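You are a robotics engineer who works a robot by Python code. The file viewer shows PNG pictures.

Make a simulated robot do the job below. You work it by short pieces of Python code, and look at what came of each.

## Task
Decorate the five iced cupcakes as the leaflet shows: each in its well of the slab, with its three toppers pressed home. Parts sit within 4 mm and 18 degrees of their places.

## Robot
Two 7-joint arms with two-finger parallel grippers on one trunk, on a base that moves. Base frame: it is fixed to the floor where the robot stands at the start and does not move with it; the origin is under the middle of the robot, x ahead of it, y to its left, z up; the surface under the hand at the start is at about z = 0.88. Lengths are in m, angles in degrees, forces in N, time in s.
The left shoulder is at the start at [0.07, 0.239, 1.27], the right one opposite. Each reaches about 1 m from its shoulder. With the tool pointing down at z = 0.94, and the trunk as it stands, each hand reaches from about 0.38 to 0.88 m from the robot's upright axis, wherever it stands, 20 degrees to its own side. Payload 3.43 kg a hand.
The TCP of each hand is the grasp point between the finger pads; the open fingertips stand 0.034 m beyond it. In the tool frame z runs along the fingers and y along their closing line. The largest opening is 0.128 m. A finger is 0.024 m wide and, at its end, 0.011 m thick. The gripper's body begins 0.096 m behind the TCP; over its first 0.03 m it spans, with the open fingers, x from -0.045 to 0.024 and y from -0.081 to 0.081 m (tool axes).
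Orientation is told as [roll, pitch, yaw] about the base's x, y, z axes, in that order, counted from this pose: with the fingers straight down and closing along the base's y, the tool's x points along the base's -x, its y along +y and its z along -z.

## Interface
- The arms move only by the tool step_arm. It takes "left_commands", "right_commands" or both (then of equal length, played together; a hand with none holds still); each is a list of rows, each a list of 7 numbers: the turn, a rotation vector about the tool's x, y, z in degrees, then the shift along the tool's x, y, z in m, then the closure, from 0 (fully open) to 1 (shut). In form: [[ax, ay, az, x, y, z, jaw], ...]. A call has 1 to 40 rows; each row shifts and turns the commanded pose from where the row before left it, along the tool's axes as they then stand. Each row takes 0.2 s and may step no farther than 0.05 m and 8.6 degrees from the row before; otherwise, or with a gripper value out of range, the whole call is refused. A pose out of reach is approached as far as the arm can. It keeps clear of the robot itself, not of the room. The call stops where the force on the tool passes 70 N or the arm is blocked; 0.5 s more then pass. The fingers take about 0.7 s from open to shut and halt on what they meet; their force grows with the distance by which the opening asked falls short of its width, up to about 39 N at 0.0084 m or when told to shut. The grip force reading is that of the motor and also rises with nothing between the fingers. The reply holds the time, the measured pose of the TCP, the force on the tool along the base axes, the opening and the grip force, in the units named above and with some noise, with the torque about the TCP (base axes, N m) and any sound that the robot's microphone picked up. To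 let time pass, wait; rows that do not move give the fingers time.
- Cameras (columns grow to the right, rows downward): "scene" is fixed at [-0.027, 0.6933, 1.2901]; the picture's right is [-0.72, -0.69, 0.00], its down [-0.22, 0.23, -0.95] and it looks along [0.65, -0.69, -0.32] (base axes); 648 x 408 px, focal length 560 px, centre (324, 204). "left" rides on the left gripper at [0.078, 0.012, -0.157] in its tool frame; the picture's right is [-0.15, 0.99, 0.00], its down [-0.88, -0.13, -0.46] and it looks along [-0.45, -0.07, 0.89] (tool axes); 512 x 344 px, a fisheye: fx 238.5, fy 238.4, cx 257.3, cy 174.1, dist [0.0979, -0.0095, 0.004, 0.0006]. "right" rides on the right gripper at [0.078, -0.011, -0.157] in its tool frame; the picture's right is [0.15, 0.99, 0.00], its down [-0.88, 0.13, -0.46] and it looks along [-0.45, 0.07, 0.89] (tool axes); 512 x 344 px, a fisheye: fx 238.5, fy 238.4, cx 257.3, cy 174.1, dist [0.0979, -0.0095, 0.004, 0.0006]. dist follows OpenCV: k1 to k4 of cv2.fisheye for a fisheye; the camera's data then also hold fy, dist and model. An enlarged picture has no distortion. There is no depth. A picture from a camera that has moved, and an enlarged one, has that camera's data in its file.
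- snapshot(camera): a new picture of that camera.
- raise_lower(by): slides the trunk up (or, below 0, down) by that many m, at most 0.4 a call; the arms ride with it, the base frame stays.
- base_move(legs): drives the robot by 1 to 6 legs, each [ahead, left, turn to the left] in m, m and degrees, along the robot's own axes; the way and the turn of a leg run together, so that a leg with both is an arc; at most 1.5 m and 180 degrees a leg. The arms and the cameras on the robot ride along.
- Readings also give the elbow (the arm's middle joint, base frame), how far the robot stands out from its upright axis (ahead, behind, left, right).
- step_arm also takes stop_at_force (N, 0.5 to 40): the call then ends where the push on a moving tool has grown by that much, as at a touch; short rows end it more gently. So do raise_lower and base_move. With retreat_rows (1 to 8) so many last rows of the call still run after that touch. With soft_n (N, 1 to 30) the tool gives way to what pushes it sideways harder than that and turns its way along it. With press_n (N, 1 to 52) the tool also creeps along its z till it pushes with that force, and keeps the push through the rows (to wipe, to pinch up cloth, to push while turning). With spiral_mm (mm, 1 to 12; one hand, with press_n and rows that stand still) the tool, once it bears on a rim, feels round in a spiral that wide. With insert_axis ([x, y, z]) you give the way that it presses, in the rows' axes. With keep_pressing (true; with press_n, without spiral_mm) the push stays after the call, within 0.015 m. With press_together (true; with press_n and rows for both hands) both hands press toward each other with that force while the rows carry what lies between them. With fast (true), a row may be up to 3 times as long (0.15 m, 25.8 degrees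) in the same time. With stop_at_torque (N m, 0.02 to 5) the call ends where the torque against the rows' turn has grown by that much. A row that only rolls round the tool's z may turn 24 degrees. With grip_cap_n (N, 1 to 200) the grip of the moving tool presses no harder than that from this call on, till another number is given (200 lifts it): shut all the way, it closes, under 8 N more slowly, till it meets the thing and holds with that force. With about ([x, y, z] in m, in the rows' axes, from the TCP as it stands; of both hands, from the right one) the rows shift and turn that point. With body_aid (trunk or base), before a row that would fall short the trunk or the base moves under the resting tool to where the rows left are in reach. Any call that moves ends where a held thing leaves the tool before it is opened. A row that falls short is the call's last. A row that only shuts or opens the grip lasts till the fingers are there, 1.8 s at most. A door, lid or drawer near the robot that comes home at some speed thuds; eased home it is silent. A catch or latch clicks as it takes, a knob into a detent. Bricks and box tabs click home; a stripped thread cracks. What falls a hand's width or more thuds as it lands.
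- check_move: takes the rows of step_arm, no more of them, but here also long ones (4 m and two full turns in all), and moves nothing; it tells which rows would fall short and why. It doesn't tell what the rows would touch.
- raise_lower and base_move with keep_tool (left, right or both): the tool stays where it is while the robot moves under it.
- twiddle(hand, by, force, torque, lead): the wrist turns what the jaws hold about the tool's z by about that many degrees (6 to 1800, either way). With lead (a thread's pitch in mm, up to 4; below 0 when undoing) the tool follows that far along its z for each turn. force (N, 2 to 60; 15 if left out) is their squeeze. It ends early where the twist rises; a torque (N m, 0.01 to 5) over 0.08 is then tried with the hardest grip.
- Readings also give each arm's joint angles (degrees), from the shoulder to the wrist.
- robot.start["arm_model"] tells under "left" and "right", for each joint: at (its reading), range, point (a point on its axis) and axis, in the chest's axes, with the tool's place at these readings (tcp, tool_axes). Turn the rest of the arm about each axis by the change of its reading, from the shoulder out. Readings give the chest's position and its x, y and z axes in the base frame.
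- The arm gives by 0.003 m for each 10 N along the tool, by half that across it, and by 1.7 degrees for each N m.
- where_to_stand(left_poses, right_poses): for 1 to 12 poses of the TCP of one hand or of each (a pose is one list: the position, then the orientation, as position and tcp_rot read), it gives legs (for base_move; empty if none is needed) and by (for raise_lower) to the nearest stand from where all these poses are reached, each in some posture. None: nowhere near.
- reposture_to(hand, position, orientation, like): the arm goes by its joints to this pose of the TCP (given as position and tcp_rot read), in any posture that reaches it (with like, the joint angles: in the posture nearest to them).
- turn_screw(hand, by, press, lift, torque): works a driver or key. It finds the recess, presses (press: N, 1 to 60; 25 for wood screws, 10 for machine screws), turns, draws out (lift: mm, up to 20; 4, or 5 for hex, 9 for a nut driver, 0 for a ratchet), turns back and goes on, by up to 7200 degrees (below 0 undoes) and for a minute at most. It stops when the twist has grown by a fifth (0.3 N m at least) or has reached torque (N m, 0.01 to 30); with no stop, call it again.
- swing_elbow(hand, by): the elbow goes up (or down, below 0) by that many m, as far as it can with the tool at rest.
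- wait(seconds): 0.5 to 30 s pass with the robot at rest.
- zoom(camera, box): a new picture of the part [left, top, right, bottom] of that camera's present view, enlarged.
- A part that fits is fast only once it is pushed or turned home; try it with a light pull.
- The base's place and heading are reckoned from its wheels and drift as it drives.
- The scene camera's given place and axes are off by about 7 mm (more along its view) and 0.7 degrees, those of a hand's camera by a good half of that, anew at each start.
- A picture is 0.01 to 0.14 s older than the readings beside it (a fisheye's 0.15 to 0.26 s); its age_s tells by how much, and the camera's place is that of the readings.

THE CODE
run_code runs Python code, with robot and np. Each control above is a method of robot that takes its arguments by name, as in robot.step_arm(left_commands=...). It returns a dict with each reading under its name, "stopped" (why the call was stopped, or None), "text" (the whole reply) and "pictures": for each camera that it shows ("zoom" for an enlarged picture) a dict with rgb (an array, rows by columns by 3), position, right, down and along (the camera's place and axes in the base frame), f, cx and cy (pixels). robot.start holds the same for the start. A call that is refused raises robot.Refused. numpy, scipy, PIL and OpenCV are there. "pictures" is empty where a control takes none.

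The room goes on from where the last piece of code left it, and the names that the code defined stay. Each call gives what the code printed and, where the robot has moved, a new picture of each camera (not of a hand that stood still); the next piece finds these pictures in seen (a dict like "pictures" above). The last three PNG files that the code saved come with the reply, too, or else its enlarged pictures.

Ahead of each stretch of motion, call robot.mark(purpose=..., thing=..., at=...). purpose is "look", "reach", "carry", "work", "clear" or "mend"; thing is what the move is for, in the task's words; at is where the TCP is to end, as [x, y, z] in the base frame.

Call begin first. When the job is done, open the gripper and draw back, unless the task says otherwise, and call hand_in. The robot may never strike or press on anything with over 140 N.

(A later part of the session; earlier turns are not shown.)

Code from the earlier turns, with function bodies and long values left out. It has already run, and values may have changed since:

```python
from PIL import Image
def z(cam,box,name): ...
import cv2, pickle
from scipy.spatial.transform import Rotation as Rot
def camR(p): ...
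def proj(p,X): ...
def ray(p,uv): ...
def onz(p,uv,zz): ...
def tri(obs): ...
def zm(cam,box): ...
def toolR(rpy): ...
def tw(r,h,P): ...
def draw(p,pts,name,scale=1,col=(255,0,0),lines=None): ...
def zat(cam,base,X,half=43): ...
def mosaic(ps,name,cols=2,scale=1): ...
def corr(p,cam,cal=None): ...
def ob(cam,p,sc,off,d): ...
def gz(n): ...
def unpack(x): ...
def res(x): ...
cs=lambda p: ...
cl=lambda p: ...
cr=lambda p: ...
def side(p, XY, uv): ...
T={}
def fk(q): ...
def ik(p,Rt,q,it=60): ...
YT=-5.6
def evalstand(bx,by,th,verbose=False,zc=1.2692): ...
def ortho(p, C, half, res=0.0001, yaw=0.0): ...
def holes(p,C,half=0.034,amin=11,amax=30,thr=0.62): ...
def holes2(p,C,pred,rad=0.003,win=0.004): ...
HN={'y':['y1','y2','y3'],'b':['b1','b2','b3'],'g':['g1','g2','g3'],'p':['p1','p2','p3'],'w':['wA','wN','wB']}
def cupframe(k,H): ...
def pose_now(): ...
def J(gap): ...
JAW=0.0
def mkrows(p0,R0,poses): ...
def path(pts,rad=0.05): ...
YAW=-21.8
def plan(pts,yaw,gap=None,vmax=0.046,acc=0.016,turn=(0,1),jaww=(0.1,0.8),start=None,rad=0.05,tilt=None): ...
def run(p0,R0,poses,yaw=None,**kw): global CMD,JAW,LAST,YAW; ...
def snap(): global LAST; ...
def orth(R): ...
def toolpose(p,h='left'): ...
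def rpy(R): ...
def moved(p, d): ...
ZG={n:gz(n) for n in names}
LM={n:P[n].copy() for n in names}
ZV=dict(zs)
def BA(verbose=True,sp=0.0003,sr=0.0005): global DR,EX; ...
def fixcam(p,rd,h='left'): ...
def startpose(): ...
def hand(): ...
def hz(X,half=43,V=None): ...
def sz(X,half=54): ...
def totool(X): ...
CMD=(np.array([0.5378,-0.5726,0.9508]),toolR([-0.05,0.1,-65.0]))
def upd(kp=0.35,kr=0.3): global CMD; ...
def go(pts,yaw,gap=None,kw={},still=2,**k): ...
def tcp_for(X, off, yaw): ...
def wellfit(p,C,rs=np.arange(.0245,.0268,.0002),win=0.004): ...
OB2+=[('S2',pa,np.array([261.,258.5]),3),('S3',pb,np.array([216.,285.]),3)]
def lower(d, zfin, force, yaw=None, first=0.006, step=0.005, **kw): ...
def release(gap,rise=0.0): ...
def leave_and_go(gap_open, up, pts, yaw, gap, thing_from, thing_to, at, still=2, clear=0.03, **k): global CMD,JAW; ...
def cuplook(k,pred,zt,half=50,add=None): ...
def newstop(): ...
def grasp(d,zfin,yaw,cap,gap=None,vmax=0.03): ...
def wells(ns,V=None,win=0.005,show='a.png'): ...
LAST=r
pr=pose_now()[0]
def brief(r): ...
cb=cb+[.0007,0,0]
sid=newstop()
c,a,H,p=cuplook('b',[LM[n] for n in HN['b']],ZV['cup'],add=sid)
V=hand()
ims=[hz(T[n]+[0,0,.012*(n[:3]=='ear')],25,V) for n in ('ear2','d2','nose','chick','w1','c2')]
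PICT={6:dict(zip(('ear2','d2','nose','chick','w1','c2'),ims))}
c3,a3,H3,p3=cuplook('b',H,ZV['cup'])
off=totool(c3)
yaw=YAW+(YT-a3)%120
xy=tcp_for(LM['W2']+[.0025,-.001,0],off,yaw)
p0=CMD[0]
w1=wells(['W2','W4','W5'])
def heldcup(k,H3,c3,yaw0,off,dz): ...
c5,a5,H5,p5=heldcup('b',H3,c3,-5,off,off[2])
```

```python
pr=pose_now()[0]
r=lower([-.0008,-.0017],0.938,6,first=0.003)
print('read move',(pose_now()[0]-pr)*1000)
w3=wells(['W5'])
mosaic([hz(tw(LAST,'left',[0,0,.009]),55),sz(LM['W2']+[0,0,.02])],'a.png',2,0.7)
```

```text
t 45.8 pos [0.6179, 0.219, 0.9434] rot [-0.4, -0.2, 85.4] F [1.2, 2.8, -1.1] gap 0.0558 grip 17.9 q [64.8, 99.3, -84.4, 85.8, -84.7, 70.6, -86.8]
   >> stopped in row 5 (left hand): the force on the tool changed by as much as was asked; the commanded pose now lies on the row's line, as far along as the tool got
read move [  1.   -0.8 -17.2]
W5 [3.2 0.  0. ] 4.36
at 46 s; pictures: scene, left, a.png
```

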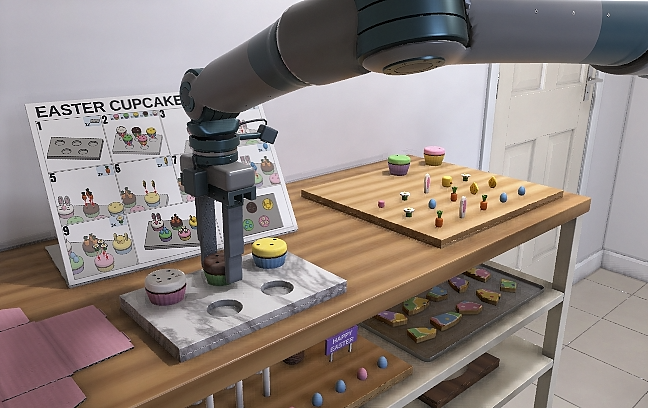

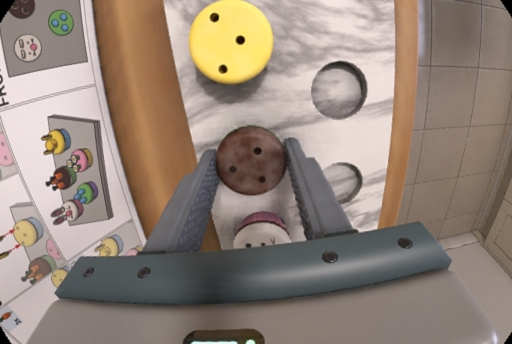

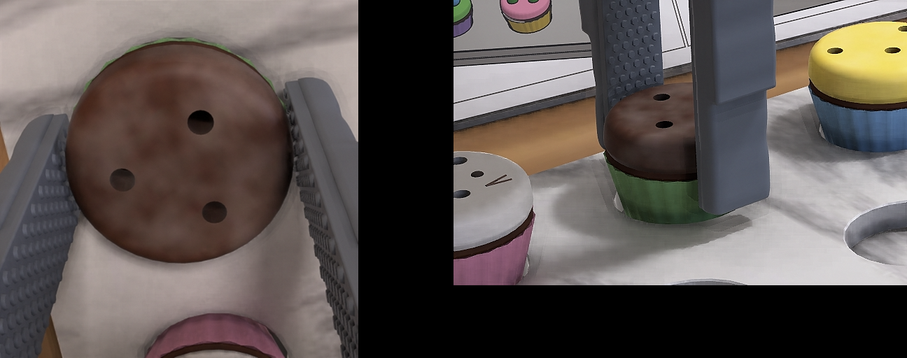

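```python
def fetchcup(k,name,prev,yawp,W,ext):
    global c3,a3,H3,off,c5,a5,w1
    cb,ab=cupframe(k,[LM[n] for n in HN[k]])
    leave_and_go(0.068,1.03,[np.array([0.62,-0.08,1.035]),np.r_[cb[:2],1.035],np.r_[cb[:2],0.987]],yawp,0.070,prev,name,np.r_[cb[:2],0.951],turn=(0.08,0.92),still=3,rad=0.05)
    sid=newstop()
    c,a,H,p=cuplook(k,[LM[n] for n in HN[k]],ZV['cup'],add=sid); print((c-cb)*1000)
    assert np.linalg.norm(c-cb)<0.005
    V=hand(); PICT[sid]={}
    for n in T:
        uv=proj(cl(V),T[n])
        if 15<uv[0]<497 and 15<uv[1]<140: PICT[sid][n]=hz(T[n]+[0,0,.012*(n[:3]=='ear')],28,V)
    grasp((c-pose_now()[0])[:2],0.951,yawp,20)
    assert 0.053<LAST['left_finger_gap']<0.058
    c3,a3,H3,p3=cuplook(k,H,ZV['cup'])
    off=totool(c3); yaw=YAW+(YT-a3)%120; xy=tcp_for(LM[W]+ext,off,yaw); print(yaw,xy)
    robot.mark(purpose='carry',thing=name,at=[float(xy[0]),float(xy[1]),0.942])
    p0=CMD[0]
    go([np.r_[p0[:2],1.04],np.r_[xy,1.035],np.r_[xy,0.960]],yaw,turn=(0.08,0.92),rad=0.05,still=3)
    c5,a5,H5,p5=heldcup(k,H3,c3,yawp,off,off[2])
fetchcup('g','green cupcake','brown cupcake',35,'W4',[.002,-.001,0])
w1=wells(['W4','W5']); print(LM['W4'])
```

```text
t 47.1 pos [0.6157, 0.2159, 0.9711] rot [-0.1, 0.0, 84.9] F [0.5, 0.1, 0.6] gap 0.0682 grip 0.0 q [65.5, 100.3, -81.1, 86.5, -84.6, 75.0, -87.4]
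t 52.4 pos [0.771, -0.4602, 0.9884] rot [0.0, -0.2, 35.2] F [-0.1, 0.4, -0.9] gap 0.0692 grip 0.1 q [79.1, 27.2, -75.3, 70.4, -102.7, 95.5, -81.6]
   miss mm [ 0.1076 -3.0931  1.4   ] rows 22
g centre [ 0.7707 -0.4585  0.942 ] ang -29.0 tool [-0.5395  1.5569 46.3756] scores [0.81, 0.71, 0.67] sides [np.float64(23.8), np.float64(23.9), np.float64(23.9)]
[-0.2167 -1.4167  0.    ]
t 54.4 pos [0.771, -0.4585, 0.9506] rot [-0.2, -0.3, 35.2] F [-0.1, -0.6, -0.2] gap 0.056 grip 18.2 q [76.3, 27.2, -76.3, 70.0, -104.4, 92.2, -82.0]
   miss mm [ 0.3942 -1.987  -0.4   ] right [0.2024, -0.9496, 1.2143]
g centre [ 0.7714 -0.4581  0.942 ] ang -29.0 tool [-0.5488  0.133   8.5761] scores [0.64, 0.65, 0.6] sides [np.float64(24.0), np.float64(23.9), np.float64(23.9)]
58.426463267310076 [0.5416 0.2701]
t 60.3 pos [0.5388, 0.2718, 0.9582] rot [-0.2, -0.1, 58.4] F [0.0, -0.1, 0.3] gap 0.056 grip 18.3 q [68.6, 109.7, -90.1, 89.7, -82.3, 69.5, -121.2]
   miss mm [-2.8487  1.6658 -1.8   ] rows 25
g centre [0.539  0.2723 0.9496] ang -6.0 tool [-0.4975  0.121   8.5766] scores [1.28, 1.15, 1.13] sides [np.float64(23.9), np.float64(23.9), np.float64(23.9)]
W4 [ 2.2 -2.6  0. ] 2.24
W5 [ 1. -2.  0.] 4.36
[0.5398 0.2717 0.8998]
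at 60 s; pictures: scene, left, a.png
```

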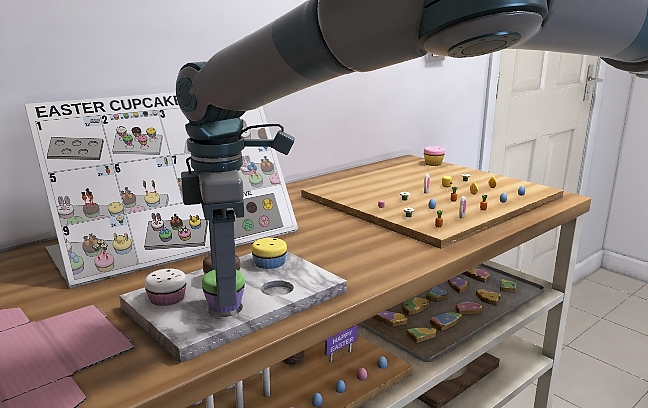

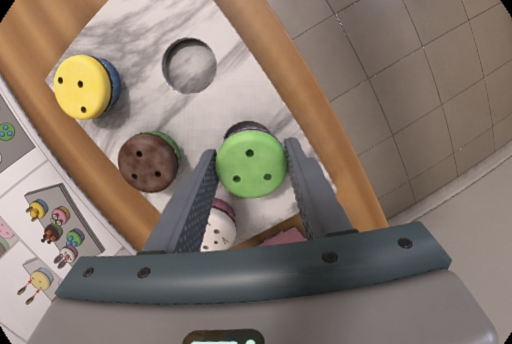

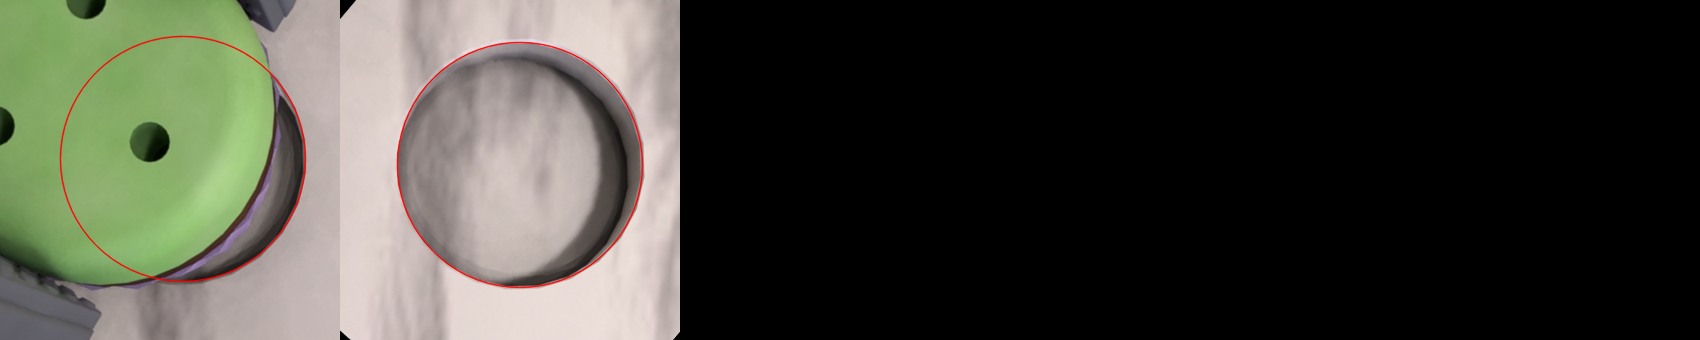

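```python
U=np.array([np.cos(np.radians(YT)),np.sin(np.radians(YT)),0]); Vv=np.array([-U[1],U[0],0])
WELL={'w':'W1','b':'W2','y':'W3','g':'W4','p':'W5'}
tri3=[(.0138,0),(-.0069,.01195),(-.0069,-.01195)]
PAT={'w':[(.012,.011),(-.012,0),(.012,-.011)],'y':[(.007,.017),(-.007,0),(.007,-.017)],'b':tri3,'g':tri3,'p':tri3}
ZV['top']=0.933
def nominal(k): return [np.r_[(LM[WELL[k]]+u*U+v*Vv)[:2],ZV['top']] for u,v in PAT[k]]
def placed(k,shift=(0,0,0),add=None,show=False):
    pred=[(LM.get(f'n{k}{i}',X))+np.array(shift) for i,X in enumerate(nominal(k))]
    p=hz(np.mean(pred,0),50); hs=holes2(cl(p),[0,0,ZV['top']],pred,win=0.005); H=[X for X,_ in hs]; c,a=cupframe(k,H)
    print(k,'centre',c,'ang',round(a,1),'shift',np.round((np.array(H)-pred+shift)[:,:2]*1000,1).tolist(),'scores',[round(s_,2) for _,s_ in hs])
    if add is not None:
        for i,X in enumerate(H):
            n=f'n{k}{i}'; OB2.append((n,p,proj(cl(p),X),add))
            if n not in LM: LM[n]=X-np.array(shift); ZG[n]='top'
    return np.array(H)
sid=newstop(); sh=(.0016,-.0022,0)
p_,X=w1['W5']; OB2.append(('W5',p_,proj(cl(p_),X),sid))
Hy=placed('y',sh,sid); Hb=placed('b',sh,sid); pr=pose_now()[0]
r=lower([.0023,-.0026],0.936,6,first=0.003)
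print('read move',(pose_now()[0]-pr)*1000)
Hb2=placed('b',sh); print('true move',((Hb.mean(0)-pr)-(Hb2.mean(0)-pose_now()[0]))*1000)
mosaic([hz(tw(LAST,'left',[0,0,.009]),55),sz(LM['W4']+[0,0,.02])],'a.png',2,0.7)
```

```text
y centre [0.6081 0.1264 0.933 ] ang -5.8 shift [[1.8, -3.0], [1.8, -2.7], [1.7, -2.6]] scores [1.06, 1.24, 1.21]
b centre [0.6161 0.2158 0.933 ] ang -4.6 shift [[0.4, -2.7], [0.2, -3.0], [0.6, -3.0]] scores [0.89, 1.01, 1.44]
t 62.1 pos [0.5444, 0.2694, 0.9415] rot [0.0, -0.1, 58.5] F [-0.9, 2.1, 1.4] gap 0.056 grip 18.2 q [67.6, 108.2, -91.7, 88.9, -82.3, 67.3, -120.5]
   >> stopped in row 6 (left hand): the force on the tool changed by as much as was asked; the commanded pose now lies on the row's line, as far along as the tool got
read move [  5.6  -2.4 -16.7]
b centre [0.6186 0.2174 0.933 ] ang -4.7 shift [[4.2, -0.7], [4.0, -0.5], [4.0, -0.7]] scores [0.89, 1.01, 1.41]
true move [  3.1167  -3.9833 -16.7   ]
at 62 s; pictures: scene, left, a.png
```

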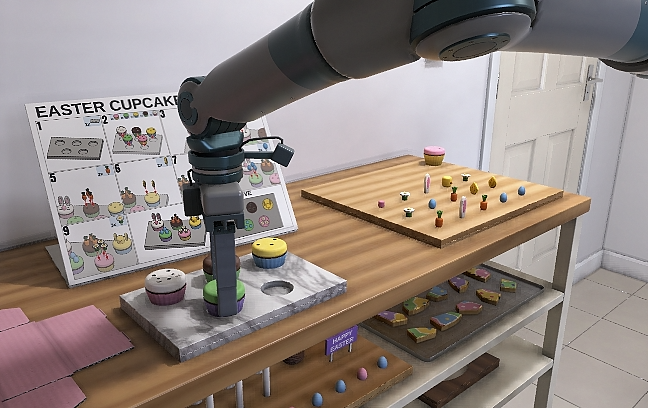

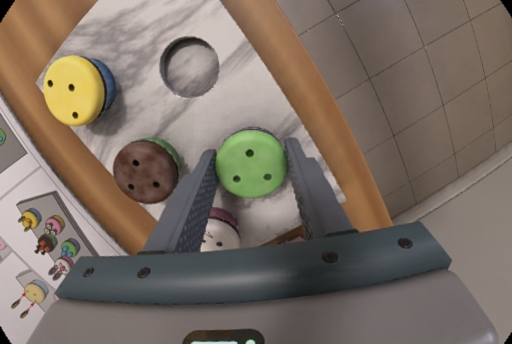

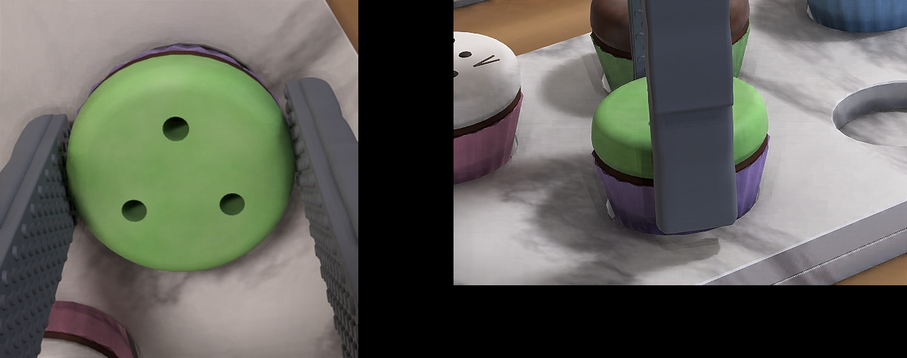

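```python
def upd(kp=0.25,kr=0.1):
    global CMD
    p,R=pose_now()
    if CMD is None: CMD=(p,toolR([0,0,YAW])); return
    CMD=(CMD[0]+kp*(p-CMD[0]),CMD[1]@Rot.from_rotvec(kr*Rot.from_matrix(CMD[1].T@R).as_rotvec()).as_matrix())
def run(p0,R0,poses,yaw=None,**kw):
    global LAST,CMD,JAW,YAW
    r=robot.step_arm(left_commands=mkrows(p0,R0,poses),**kw)
    LAST=r; JAW=poses[-1][2]
    if r['stopped'] is None and 'press_n' not in kw and 'soft_n' not in kw: CMD=(poses[-1][0],poses[-1][1])
    elif 'spiral_mm' in kw or 'soft_n' in kw: CMD=(np.array(r['left_position']),poses[-1][1])
    else: CMD=(np.r_[poses[-1][0][:2],r['left_position'][2]],poses[-1][1])   # vertical rows only
    if yaw is not None: YAW=yaw
    brief(r); return r
CMD=(np.array([0.5435,0.2688,0.9415]),toolR([0,0,YAW]))
fetchcup('p','pink cupcake','green cupcake',25,'W5',[.002,-.001,0])
w1=wells(['W5']); print(LM['W5'])
sid=newstop(); Hy=placed('y',sh,sid); Hb=placed('b',sh,sid)
```

```text
t 63.4 pos [0.5439, 0.2664, 0.9722] rot [0.0, -0.1, 58.5] F [0.9, 0.2, -0.2] gap 0.0684 grip 0.0 q [67.3, 109.5, -87.2, 90.1, -82.4, 71.4, -120.1]
t 69.7 pos [0.7573, -0.6003, 0.9902] rot [0.1, -0.1, 24.9] F [0.1, -0.1, 0.4] gap 0.0693 grip 0.0 q [82.1, 8.1, -77.3, 50.0, -103.6, 93.5, -92.5]
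   miss mm [-1.234   0.6278  3.2   ] rows 27
p centre [ 0.7597 -0.6008  0.942 ] ang -42.5 tool [-1.9074 -1.5353 48.1743] scores [0.6, 0.55, 0.64] sides [np.float64(24.0), np.float64(24.0), np.float64(24.0)]
[1.1833 0.15   0.    ]
t 71.6 pos [0.7611, -0.6016, 0.9513] rot [0.3, -0.1, 25.0] F [0.0, 1.1, -0.7] gap 0.0561 grip 17.9 q [79.8, 6.7, -78.5, 46.2, -104.6, 90.3, -94.7]
   miss mm [ 0.4571 -0.3514  0.3   ] right [0.2027, -0.9489, 1.2144]
p centre [ 0.7597 -0.6022  0.942 ] ang -42.6 tool [1.5517 0.0484 9.2712] scores [0.49, 0.53, 0.57] sides [np.float64(24.0), np.float64(24.0), np.float64(24.1)]
62.02377779284668 [0.5344 0.1823]
t 77.7 pos [0.5331, 0.1797, 0.9619] rot [0.2, -0.2, 62.1] F [0.4, -0.6, 0.0] gap 0.0561 grip 17.9 q [65.4, 109.8, -86.3, 105.5, -87.4, 69.0, -100.5]
   miss mm [-1.2712 -2.5729  1.9   ] rows 26
p centre [0.5323 0.1783 0.9526] ang -5.4 tool [1.6037 0.0397 9.2658] scores [1.19, 1.02, 0.98] sides [np.float64(24.0), np.float64(24.0), np.float64(24.1)]
W5 [ 1.8 -2.2  0. ] 2.2
[0.5316 0.1819 0.8998]
y centre [0.6095 0.126  0.933 ] ang -5.8 shift [[3.2, -2.4], [2.9, -2.5], [3.2, -2.7]] scores [0.92, 1.06, 1.04]
b centre [0.6154 0.2148 0.933 ] ang -13.1 shift [[-1.8, -5.9], [3.2, -1.7], [1.6, -2.2]] scores [0.07, 0.84, 0.05]
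at 78 s; pictures: scene, left, a.png
```

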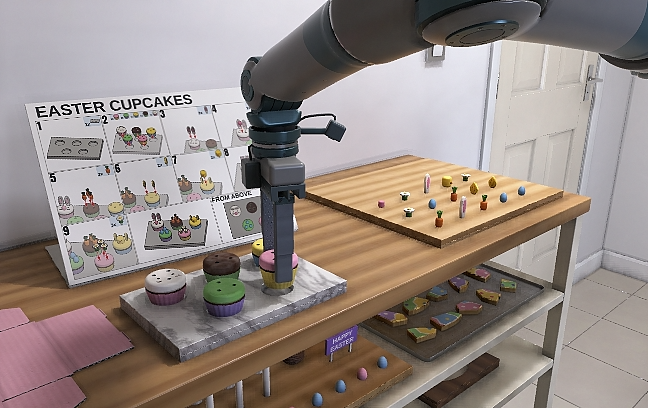

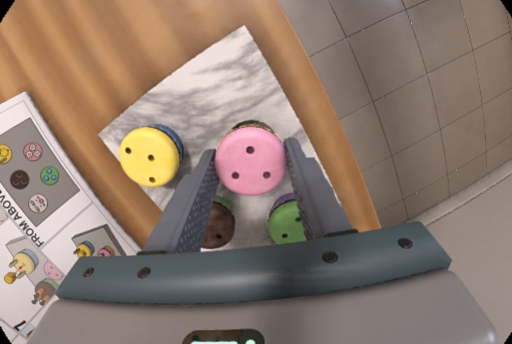

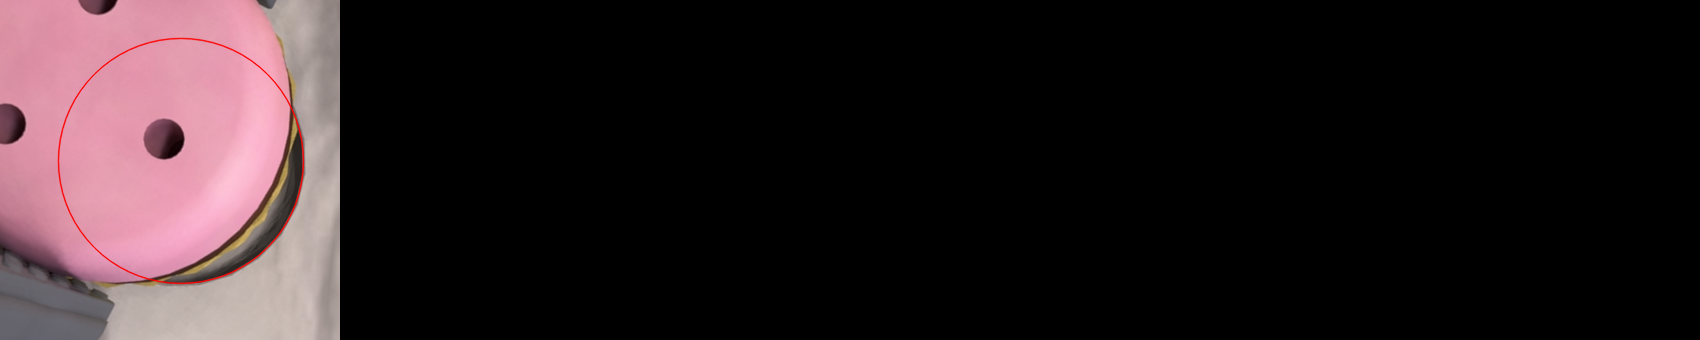

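```python
OB2=[o for o in OB2 if not(o[3]==sid and o[0] in('nb0','nb2'))]
pr=pose_now()[0]
r=lower([.0009,.0018],0.936,6,first=0.003)
print('read move',(pose_now()[0]-pr)*1000)
Hy2=placed('y',sh); print('true move',((Hy.mean(0)-pr)-(Hy2.mean(0)-pose_now()[0]))*1000)
mosaic([hz(tw(LAST,'left',[0,0,.009]),55),sz(LM['W5']+[0,0,.02])],'a.png',2,0.7)
print({k:list(v) for k,v in PICT.items()})
# the ears, seen from the side and from above
e1=sz(T['ear1']+[0,0,.022],30); e2=sz(T['ear2']+[0,0,.022],30)
mosaic([e1,e2],'b.png',2)
```

```text
t 79.5 pos [0.5366, 0.1823, 0.9423] rot [0.2, -0.1, 62.1] F [0.4, -0.2, 1.2] gap 0.0561 grip 17.1 q [64.3, 108.6, -88.2, 104.0, -87.7, 66.1, -101.0]
   >> stopped in row 6 (left hand): the force on the tool changed by as much as was asked; the commanded pose now lies on the row's line, as far along as the tool got
read move [  3.5   2.6 -19.6]
y centre [0.6105 0.1272 0.933 ] ang -5.6 shift [[3.9, -1.4], [3.9, -1.4], [4.0, -1.4]] scores [0.91, 1.05, 1.03]
true move [  2.6   1.4 -19.6]
{6: ['ear2', 'd2', 'nose', 'chick', 'w1', 'c2'], 7: ['ear2', 'd2', 'e1'], 9: ['ear2', 'chick', 'c2', 'd3']}
at 80 s; pictures: scene, left, a.png, b.png
```

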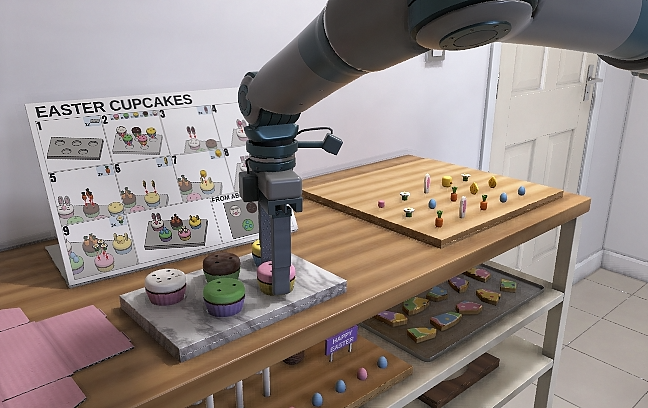

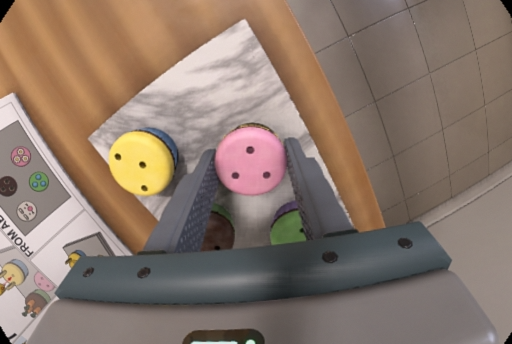

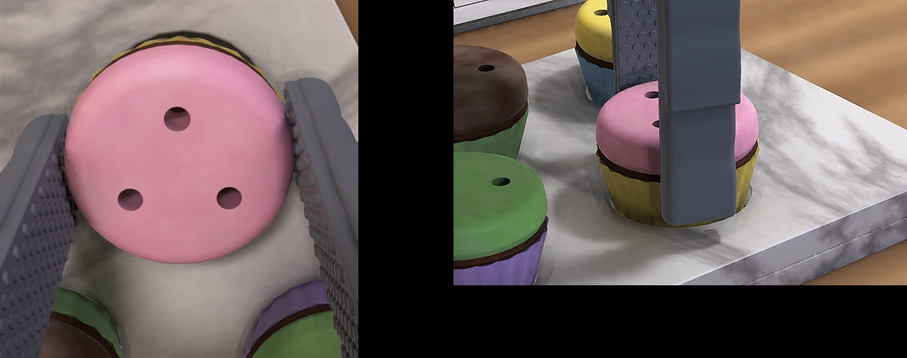

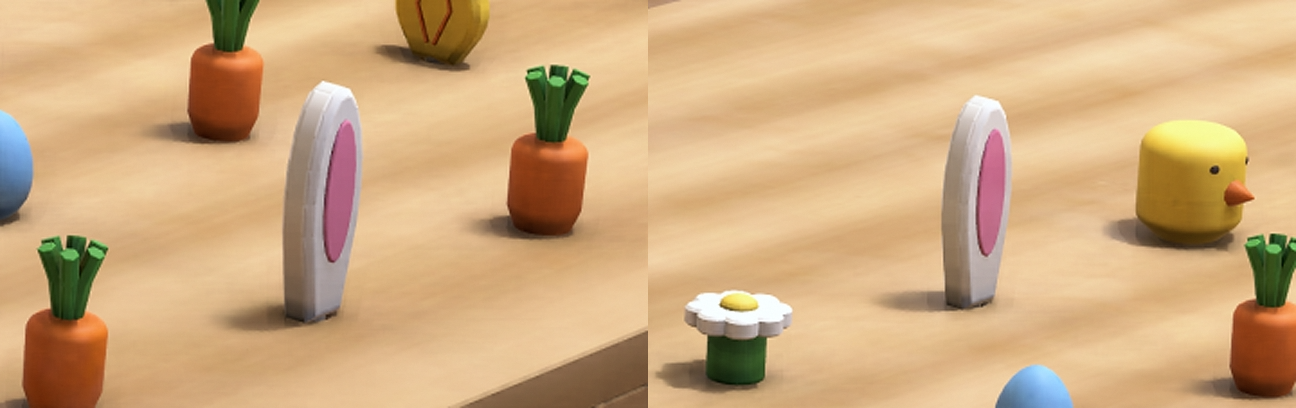

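```python
GRID=[['c1','ear1','c3','e2','e3'],['d1','e1','c2','w1','w2'],['nose','d2','ear2','chick','d3']]
A=[];Bv=[]
for i,row in enumerate(GRID):
    for j,n in enumerate(row): A.append([1,i,j]); Bv.append(T[n][:2])
co=np.linalg.lstsq(np.array(A,float),np.array(Bv),rcond=None)[0]; print(co,np.abs(np.array(A)@co-Bv).max())
TG={n:np.r_[np.array([1,i,j])@co,ZV['board']] for i,row in enumerate(GRID) for j,n in enumerate(row)}
ZB=ZV['board']
X=TG['ear1']; zg=ZB+0.010+0.034
r=leave_and_go(0.068,1.02,[np.r_[X[:2],1.025],np.r_[X[:2],zg]],YT+90,0.026,'pink cupcake','bunny ear',np.r_[X[:2],zg],turn=(0.08,0.8),jaww=(0.15,0.7),still=3,rad=0.04,acc=0.012)
p=hz(X+[0,0,.02],30); pts=[X+[0,0,h]+w*Vv+t*U for h,ww in((0,.005),(.024,.009),(.046,.0025)) for w in(-ww,ww) for t in (-.0035,.0035)]
s_=sz(X+[0,0,.02],36)
mosaic([draw(cl(p),pts,None),draw(cs(s_),pts,None)],'a.png',2,1.2)
```

```text
[[ 0.4953 -0.2046]
 [ 0.0748 -0.0075]
 [-0.0074 -0.0746]] 0.0008166318323339361
t 80.9 pos [0.5374, 0.1845, 0.971] rot [0.3, 0.2, 62.1] F [-0.3, -0.1, 0.1] gap 0.0681 grip 0.1 q [64.6, 109.8, -84.1, 104.0, -85.8, 70.7, -102.1]
t 85.5 pos [0.4893, -0.2796, 0.9433] rot [0.1, 0.0, 84.3] F [-0.1, 0.4, 0.1] gap 0.0264 grip 0.1 q [61.5, 58.5, -73.4, 137.1, -105.8, 95.1, 1.9]
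   miss mm [ 1.3059 -0.3987  2.0379] rows 19
at 85 s; pictures: scene, left, a.png
```

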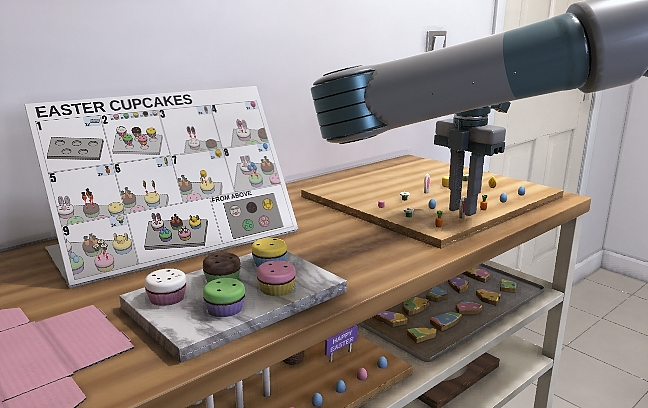

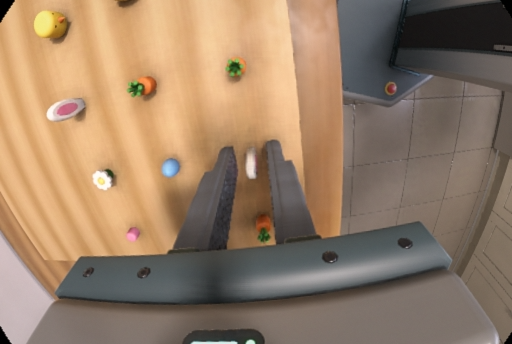

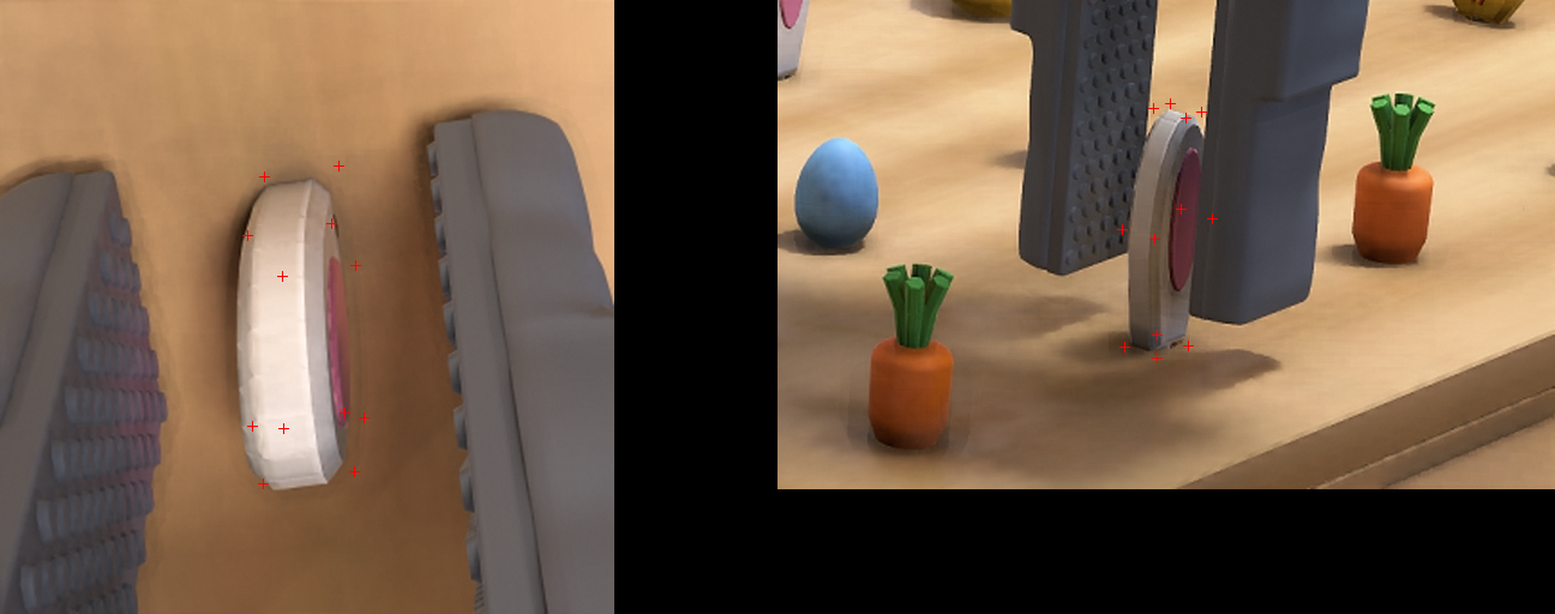

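```python
from scipy.spatial import ConvexHull
from scipy.optimize import minimize
def revolve(prof,n=36):
    t=np.linspace(0,2*np.pi,n,endpoint=False)
    return np.array([[r_*np.cos(a),r_*np.sin(a),z_] for r_,z_ in prof for a in t])*1e-3
def plate(prof,th,ch,axis):  # axis: index of the thin direction
    pts=[]
    zmax=prof[-1][1]
    for w,z_ in prof:
        for t,dw in ((th/2-ch,0),(th/2,ch)):
            for sw in(-1,1):
                for s2 in(-1,1):
                    q=[0,0,min(z_,zmax-dw)]; q[axis]=s2*t; q[1-axis]=sw*max(w-dw,0.3); pts.append(q)
    return np.array(pts)*1e-3
def eggprof(R=8.0,Hh=21.5,k=0.12):
    t=np.linspace(0.05,np.pi-0.05,18); return [(R*np.sin(a)*(1+k*np.cos(a)),Hh/2*(1-np.cos(a))) for a in t]
MOD={'ear':plate([(4.5,0),(7.2,12),(8.6,22),(8.6,28),(7.5,35),(5,41.5),(2.2,45)],7,1.2,0),
 'nose':revolve([(5,0),(6.8,1.8),(6.8,11),(6,13),(4,14)]),
 'c':revolve([(5,0),(7.2,5),(7.2,15.5),(6.5,17.3),(5,18)]),
 'e':revolve(eggprof()),
 'chick':revolve([(6,0),(11.5,4),(11.5,19),(10.5,22),(7.5,24)]),
 'w':plate([(4,0),(8.5,5),(10.5,11),(9,17),(5,24),(2,28)],7,1.2,1),
 'd':revolve([(10.3,12.5),(10.3,15.5)]),
 'stem':revolve([(6,0),(6,12)]),
 'cup':revolve([(27.75,-10),(27.75,-6),(27,-3),(25,-1),(22,0)],48)}
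def kind(n): return n.rstrip('0123456789')
def outline(p,M,X,R,ns=120):
    uv=proj(p,X+M@R.T); h=uv[ConvexHull(uv).vertices]; h=np.vstack([h,h[:1]])
    s=np.r_[0,np.cumsum(np.linalg.norm(np.diff(h,axis=0),axis=1))]; t=(np.arange(ns)+.5)/ns*s[-1]
    q=np.stack([np.interp(t,s,h[:,0]),np.interp(t,s,h[:,1])],1); i=np.searchsorted(s,t)-1
    d=np.diff(h,axis=0)[i]; d/=np.linalg.norm(d,axis=1)[:,None]
    return q,np.stack([d[:,1],-d[:,0]],1)
def feat(p,sig):
    im=p['rgb'].astype(np.float32)+8; L=np.log(im); m=L.mean(2,keepdims=True)
    F=np.concatenate([(L-m)*2.0,m*0.7],2); return cv2.GaussianBlur(F,(0,0),sig)
def escore(F,q,n,d):
    a=(q+n*d-.5).astype(np.float32); b=(q-n*d-.5).astype(np.float32)
    fa=cv2.remap(F,a[None,:,0],a[None,:,1],cv2.INTER_LINEAR,borderMode=cv2.BORDER_REPLICATE)[0]; fb=cv2.remap(F,b[None,:,0],b[None,:,1],cv2.INTER_LINEAR,borderMode=cv2.BORDER_REPLICATE)[0]
    return np.sqrt(np.linalg.norm(fa-fb,axis=1)+1e-3)
def Rz(a): return Rot.from_euler('z',a,degrees=True).as_matrix()
def sfit(p,M,X,R,win=0.003,axes=None,mask=None):
    axes=np.eye(3)[:2] if axes is None else np.array(axes)
    px=p['f']/np.linalg.norm(X-p['position'])/1000  # px per mm
    X=np.array(X,float)
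    for sig,w,st_ in ((0.35,win,0.0005),(0.13,0.0006,0.0001)):
        F=feat(p,max(sig*px,0.8)); q,n=outline(p,M,X,R); c0=X+R@M.mean(0); u0=proj(p,c0); best=(-1,)
        keep=np.ones(len(q),bool) if mask is None else mask(q,n)
        g=np.arange(-w,w+1e-9,st_)
        for a in g:
            for b in g:
                dX=a*axes[0]+b*axes[1]; sc_=escore(F,q+(proj(p,c0+dX)-u0),n,max(sig*px*1.2,1.0))[keep].mean()
                if sc_>best[0]: best=(sc_,dX)
        X=X+best[1]
    return X,best[0]
def over(p,items,scale=1.0):
    im=np.ascontiguousarray(cv2.resize(p['rgb'],None,fx=scale,fy=scale,interpolation=cv2.INTER_CUBIC))
    for M,X,R,*col in items:
        q,_=outline(p,M,X,R,60)
        for u in q: cv2.circle(im,(int((u[0]*scale-.5)*16),int((u[1]*scale-.5)*16)),14,col[0] if col else (255,0,0),-1,cv2.LINE_AA,4)
    return im
RT=Rz(YT); V=hand(); ims=[]
for n in ['ear1','ear2','c3','c2','e1','chick','nose','d2']:
    pp=hz(TG[n]+[0,0,.02 if n[:3]=='ear' else .012],28 if n[:3]=='ear' else 20,V); M=MOD[kind(n)]
    X,sc_=sfit(cl(pp),M,TG[n],RT); print(n,(X-TG[n])*1000,round(sc_,2),totool(X)*1000); ims.append(over(cl(pp),[(M,X,RT)],0.75))
mosaic(ims,'a.png',4)
ims=[]
for n in ['ear2','c1','e1','chick','nose','w1','d1','d2']:
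    pp=sz(TG[n]+[0,0,.02 if n[:3]=='ear' else .013],26 if n[:3]=='ear' else 18); M=MOD[kind(n)]
    vd=(TG[n]-cs(pp)['position'])*[1,1,0]; vd/=np.linalg.norm(vd)
    X,sc_=sfit(cs(pp),M,TG[n],RT,axes=[[vd[1],-vd[0],0],[0,0,1]],win=.001); print(n,(X-TG[n])*1000,round(sc_,2)); ims.append(over(cs(pp),[(M,X,RT)])[:,150:500])
mosaic(ims,'b.png',4)
```

```text
ear1 [1.2 0.4 0. ] 0.58 [-0.7842  0.1043 46.0382]
ear2 [0.6 0.3 0. ] 0.44 [  74.5348 -149.8138   45.7765]
c3 [1.2 0.6 0. ] 0.61 [74.0237  0.0271 46.038 ]
c2 [0.7 0.4 0. ] 0.47 [ 74.3489 -74.6993  45.9076]
e1 [0.8 0.2 0. ] 0.81 [ -0.469  -74.7216  45.9076]
chick [0.7 0.  0. ] 0.54 [ 149.8303 -150.0402   45.7761]
nose [1.7 0.6 0. ] 0.54 [ -75.8869 -150.6845   45.775 ]
d2 [0.2 0.1 0. ] 0.38 [  -0.2334 -149.3386   45.7773]
ear2 [-0.1698 -0.1057  0.2   ] 0.44
c1 [0.  0.  0.4] 0.56
e1 [-0.0855 -0.0518 -0.1   ] 0.67
chick [-0.2601 -0.1495  0.6   ] 0.39
nose [-0.1606 -0.1192  0.3   ] 0.52
w1 [-0.3561 -0.1822 -0.8   ] 0.14
d1 [-0.2499 -0.166  -0.4   ] 0.46
d2 [-0.2484 -0.1683 -0.4   ] 0.47
at 85 s; pictures: a.png, b.png
```

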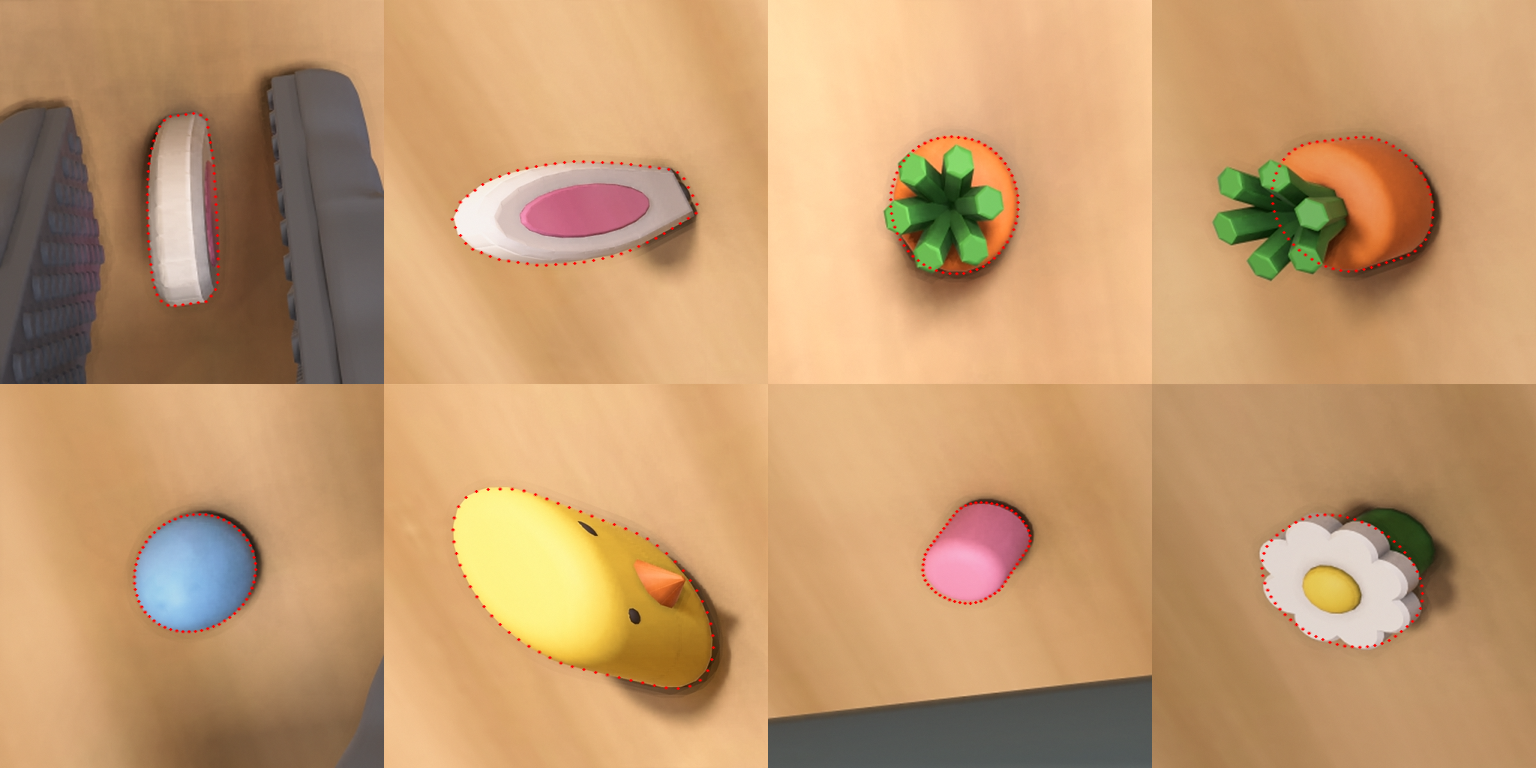

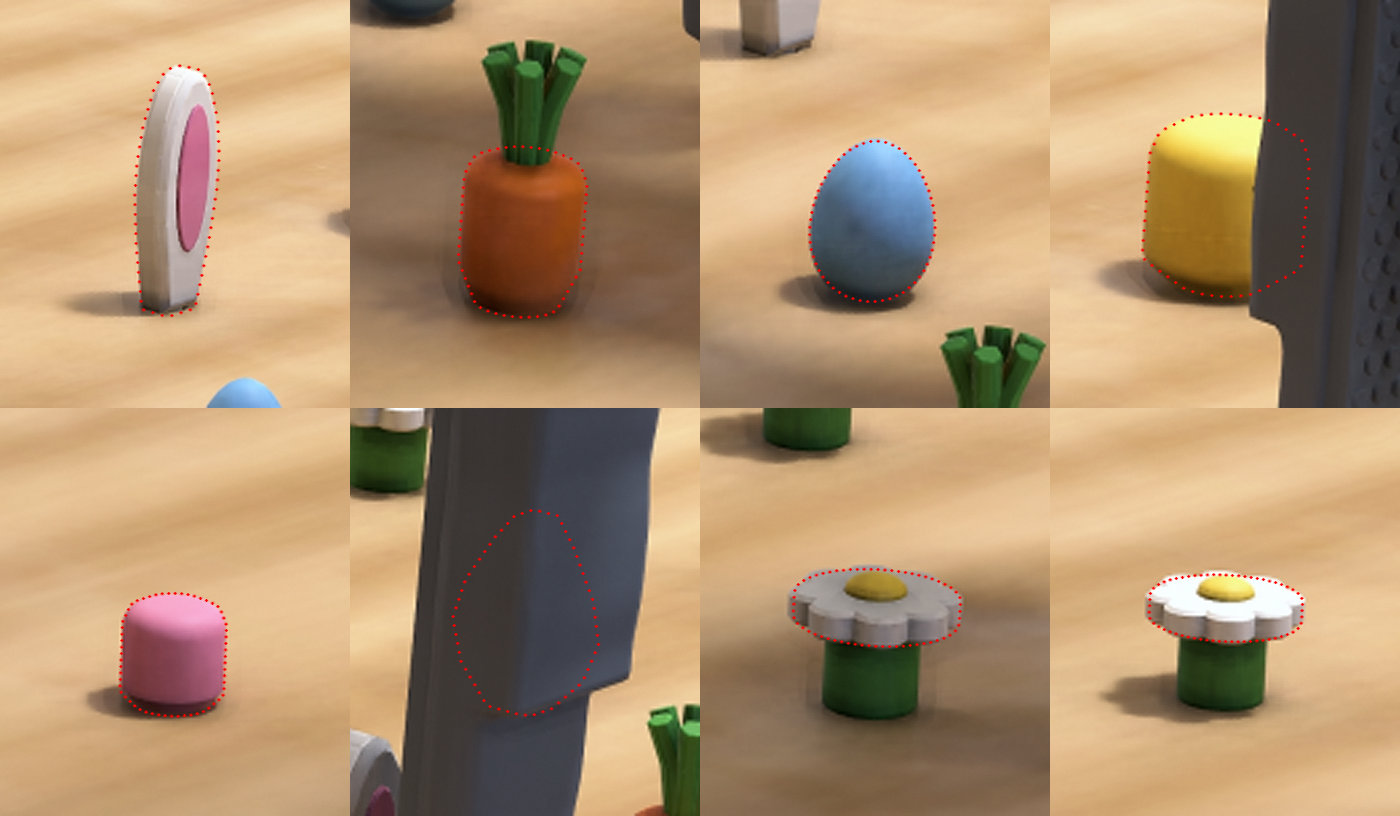

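```python
def close(cap,d=None):
    p0,R0=CMD; poses=[]
    p1=p0 if d is None else p0+np.asarray(d)
    if d is not None: poses+=[(p1,R0,JAW)]*2
    poses+=[(p1,R0,1.0),(p1,R0,1.0)]
    r=run(p0,R0,poses,grip_cap_n=cap); upd(); return r
def inhand(n,Xt,Rt_,win=0.002,half=None,**k):
    # Xt: base point in the tool frame, Rt_: part axes in the tool frame
    p_,R_=pose_now(); X=p_+R_@Xt; R=R_@Rt_; M=MOD[kind(n)]
    pp=hz(X+R@M.mean(0),half or 30); X2,sc_=sfit(cl(pp),M,X,R,win=win,axes=[R_[:,0],R_[:,1]],**k)
    return totool(X2),sc_,pp,over(cl(pp),[(M,X2,R)])
n='ear1'; Xt=np.array([-.0008,.0001,.0455]); Rt_=toolR([0,0,YAW]).T@RT
r=close(20)
Xt,sc_,pp,im0=inhand(n,Xt,Rt_); print('in hand',Xt*1000,sc_)
tgt=nominal('w')[0]+[.0014,0,0]; yaw=YT+90; xy=tcp_for(tgt+[.002,-.001,0],Xt,yaw); zh=ZV['top']+0.020+Xt[2]
robot.mark(purpose='carry',thing='bunny ear',at=[float(xy[0]),float(xy[1]),float(ZV['top']+Xt[2])])
p0=CMD[0]
r=go([np.r_[p0[:2],1.04],np.r_[xy,1.05],np.r_[xy,zh]],yaw,rad=0.035,still=3,acc=0.010)
Xt2,sc_,pp,im1=inhand(n,Xt,Rt_); print('in hand',Xt2*1000,sc_)
sid=newstop(); Hw=placed('w',(.003,-.001,0))
Xw=tw(LAST,'left',Xt2); s_=sz(Xw+[0,0,.005],40)
mosaic([im0,im1,hz(np.mean(Hw,0),50)],'a.png',3)
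Image.fromarray(over(cs(s_),[(MOD['ear'],Xw,pose_now()[1]@Rt_)],2)).save('b.png')
print(Xw,Hw[0])
```

```text
t 87.0 pos [0.4896, -0.2785, 0.9434] rot [0.1, -0.1, 84.4] F [-0.4, -0.5, 0.5] gap 0.0063 grip 19.8 q [63.9, 58.9, -75.2, 137.4, -104.7, 94.4, 2.4]
in hand [ 0.1  0.4 45.5] 0.29071584
t 92.6 pos [0.6402, 0.3167, 0.9974] rot [0.1, 0.0, 84.4] F [0.2, -0.3, 0.5] gap 0.0063 grip 20.1 q [61.4, 95.7, -72.7, 62.5, -82.3, 81.3, -107.2]
   miss mm [-0.2043 -0.6116 -1.1   ] rows 23
in hand [-0.1  0.3 45.5] 0.28650254
w centre [0.6291 0.3066 0.933 ] ang -6.1 shift [[5.7, -2.0], [5.4, -1.7], [5.4, -1.9]] scores [0.72, 1.13, 1.15]
[0.6398 0.3168 0.9519] [0.6422 0.3163 0.933 ]
at 93 s; pictures: scene, left, a.png, b.png
```

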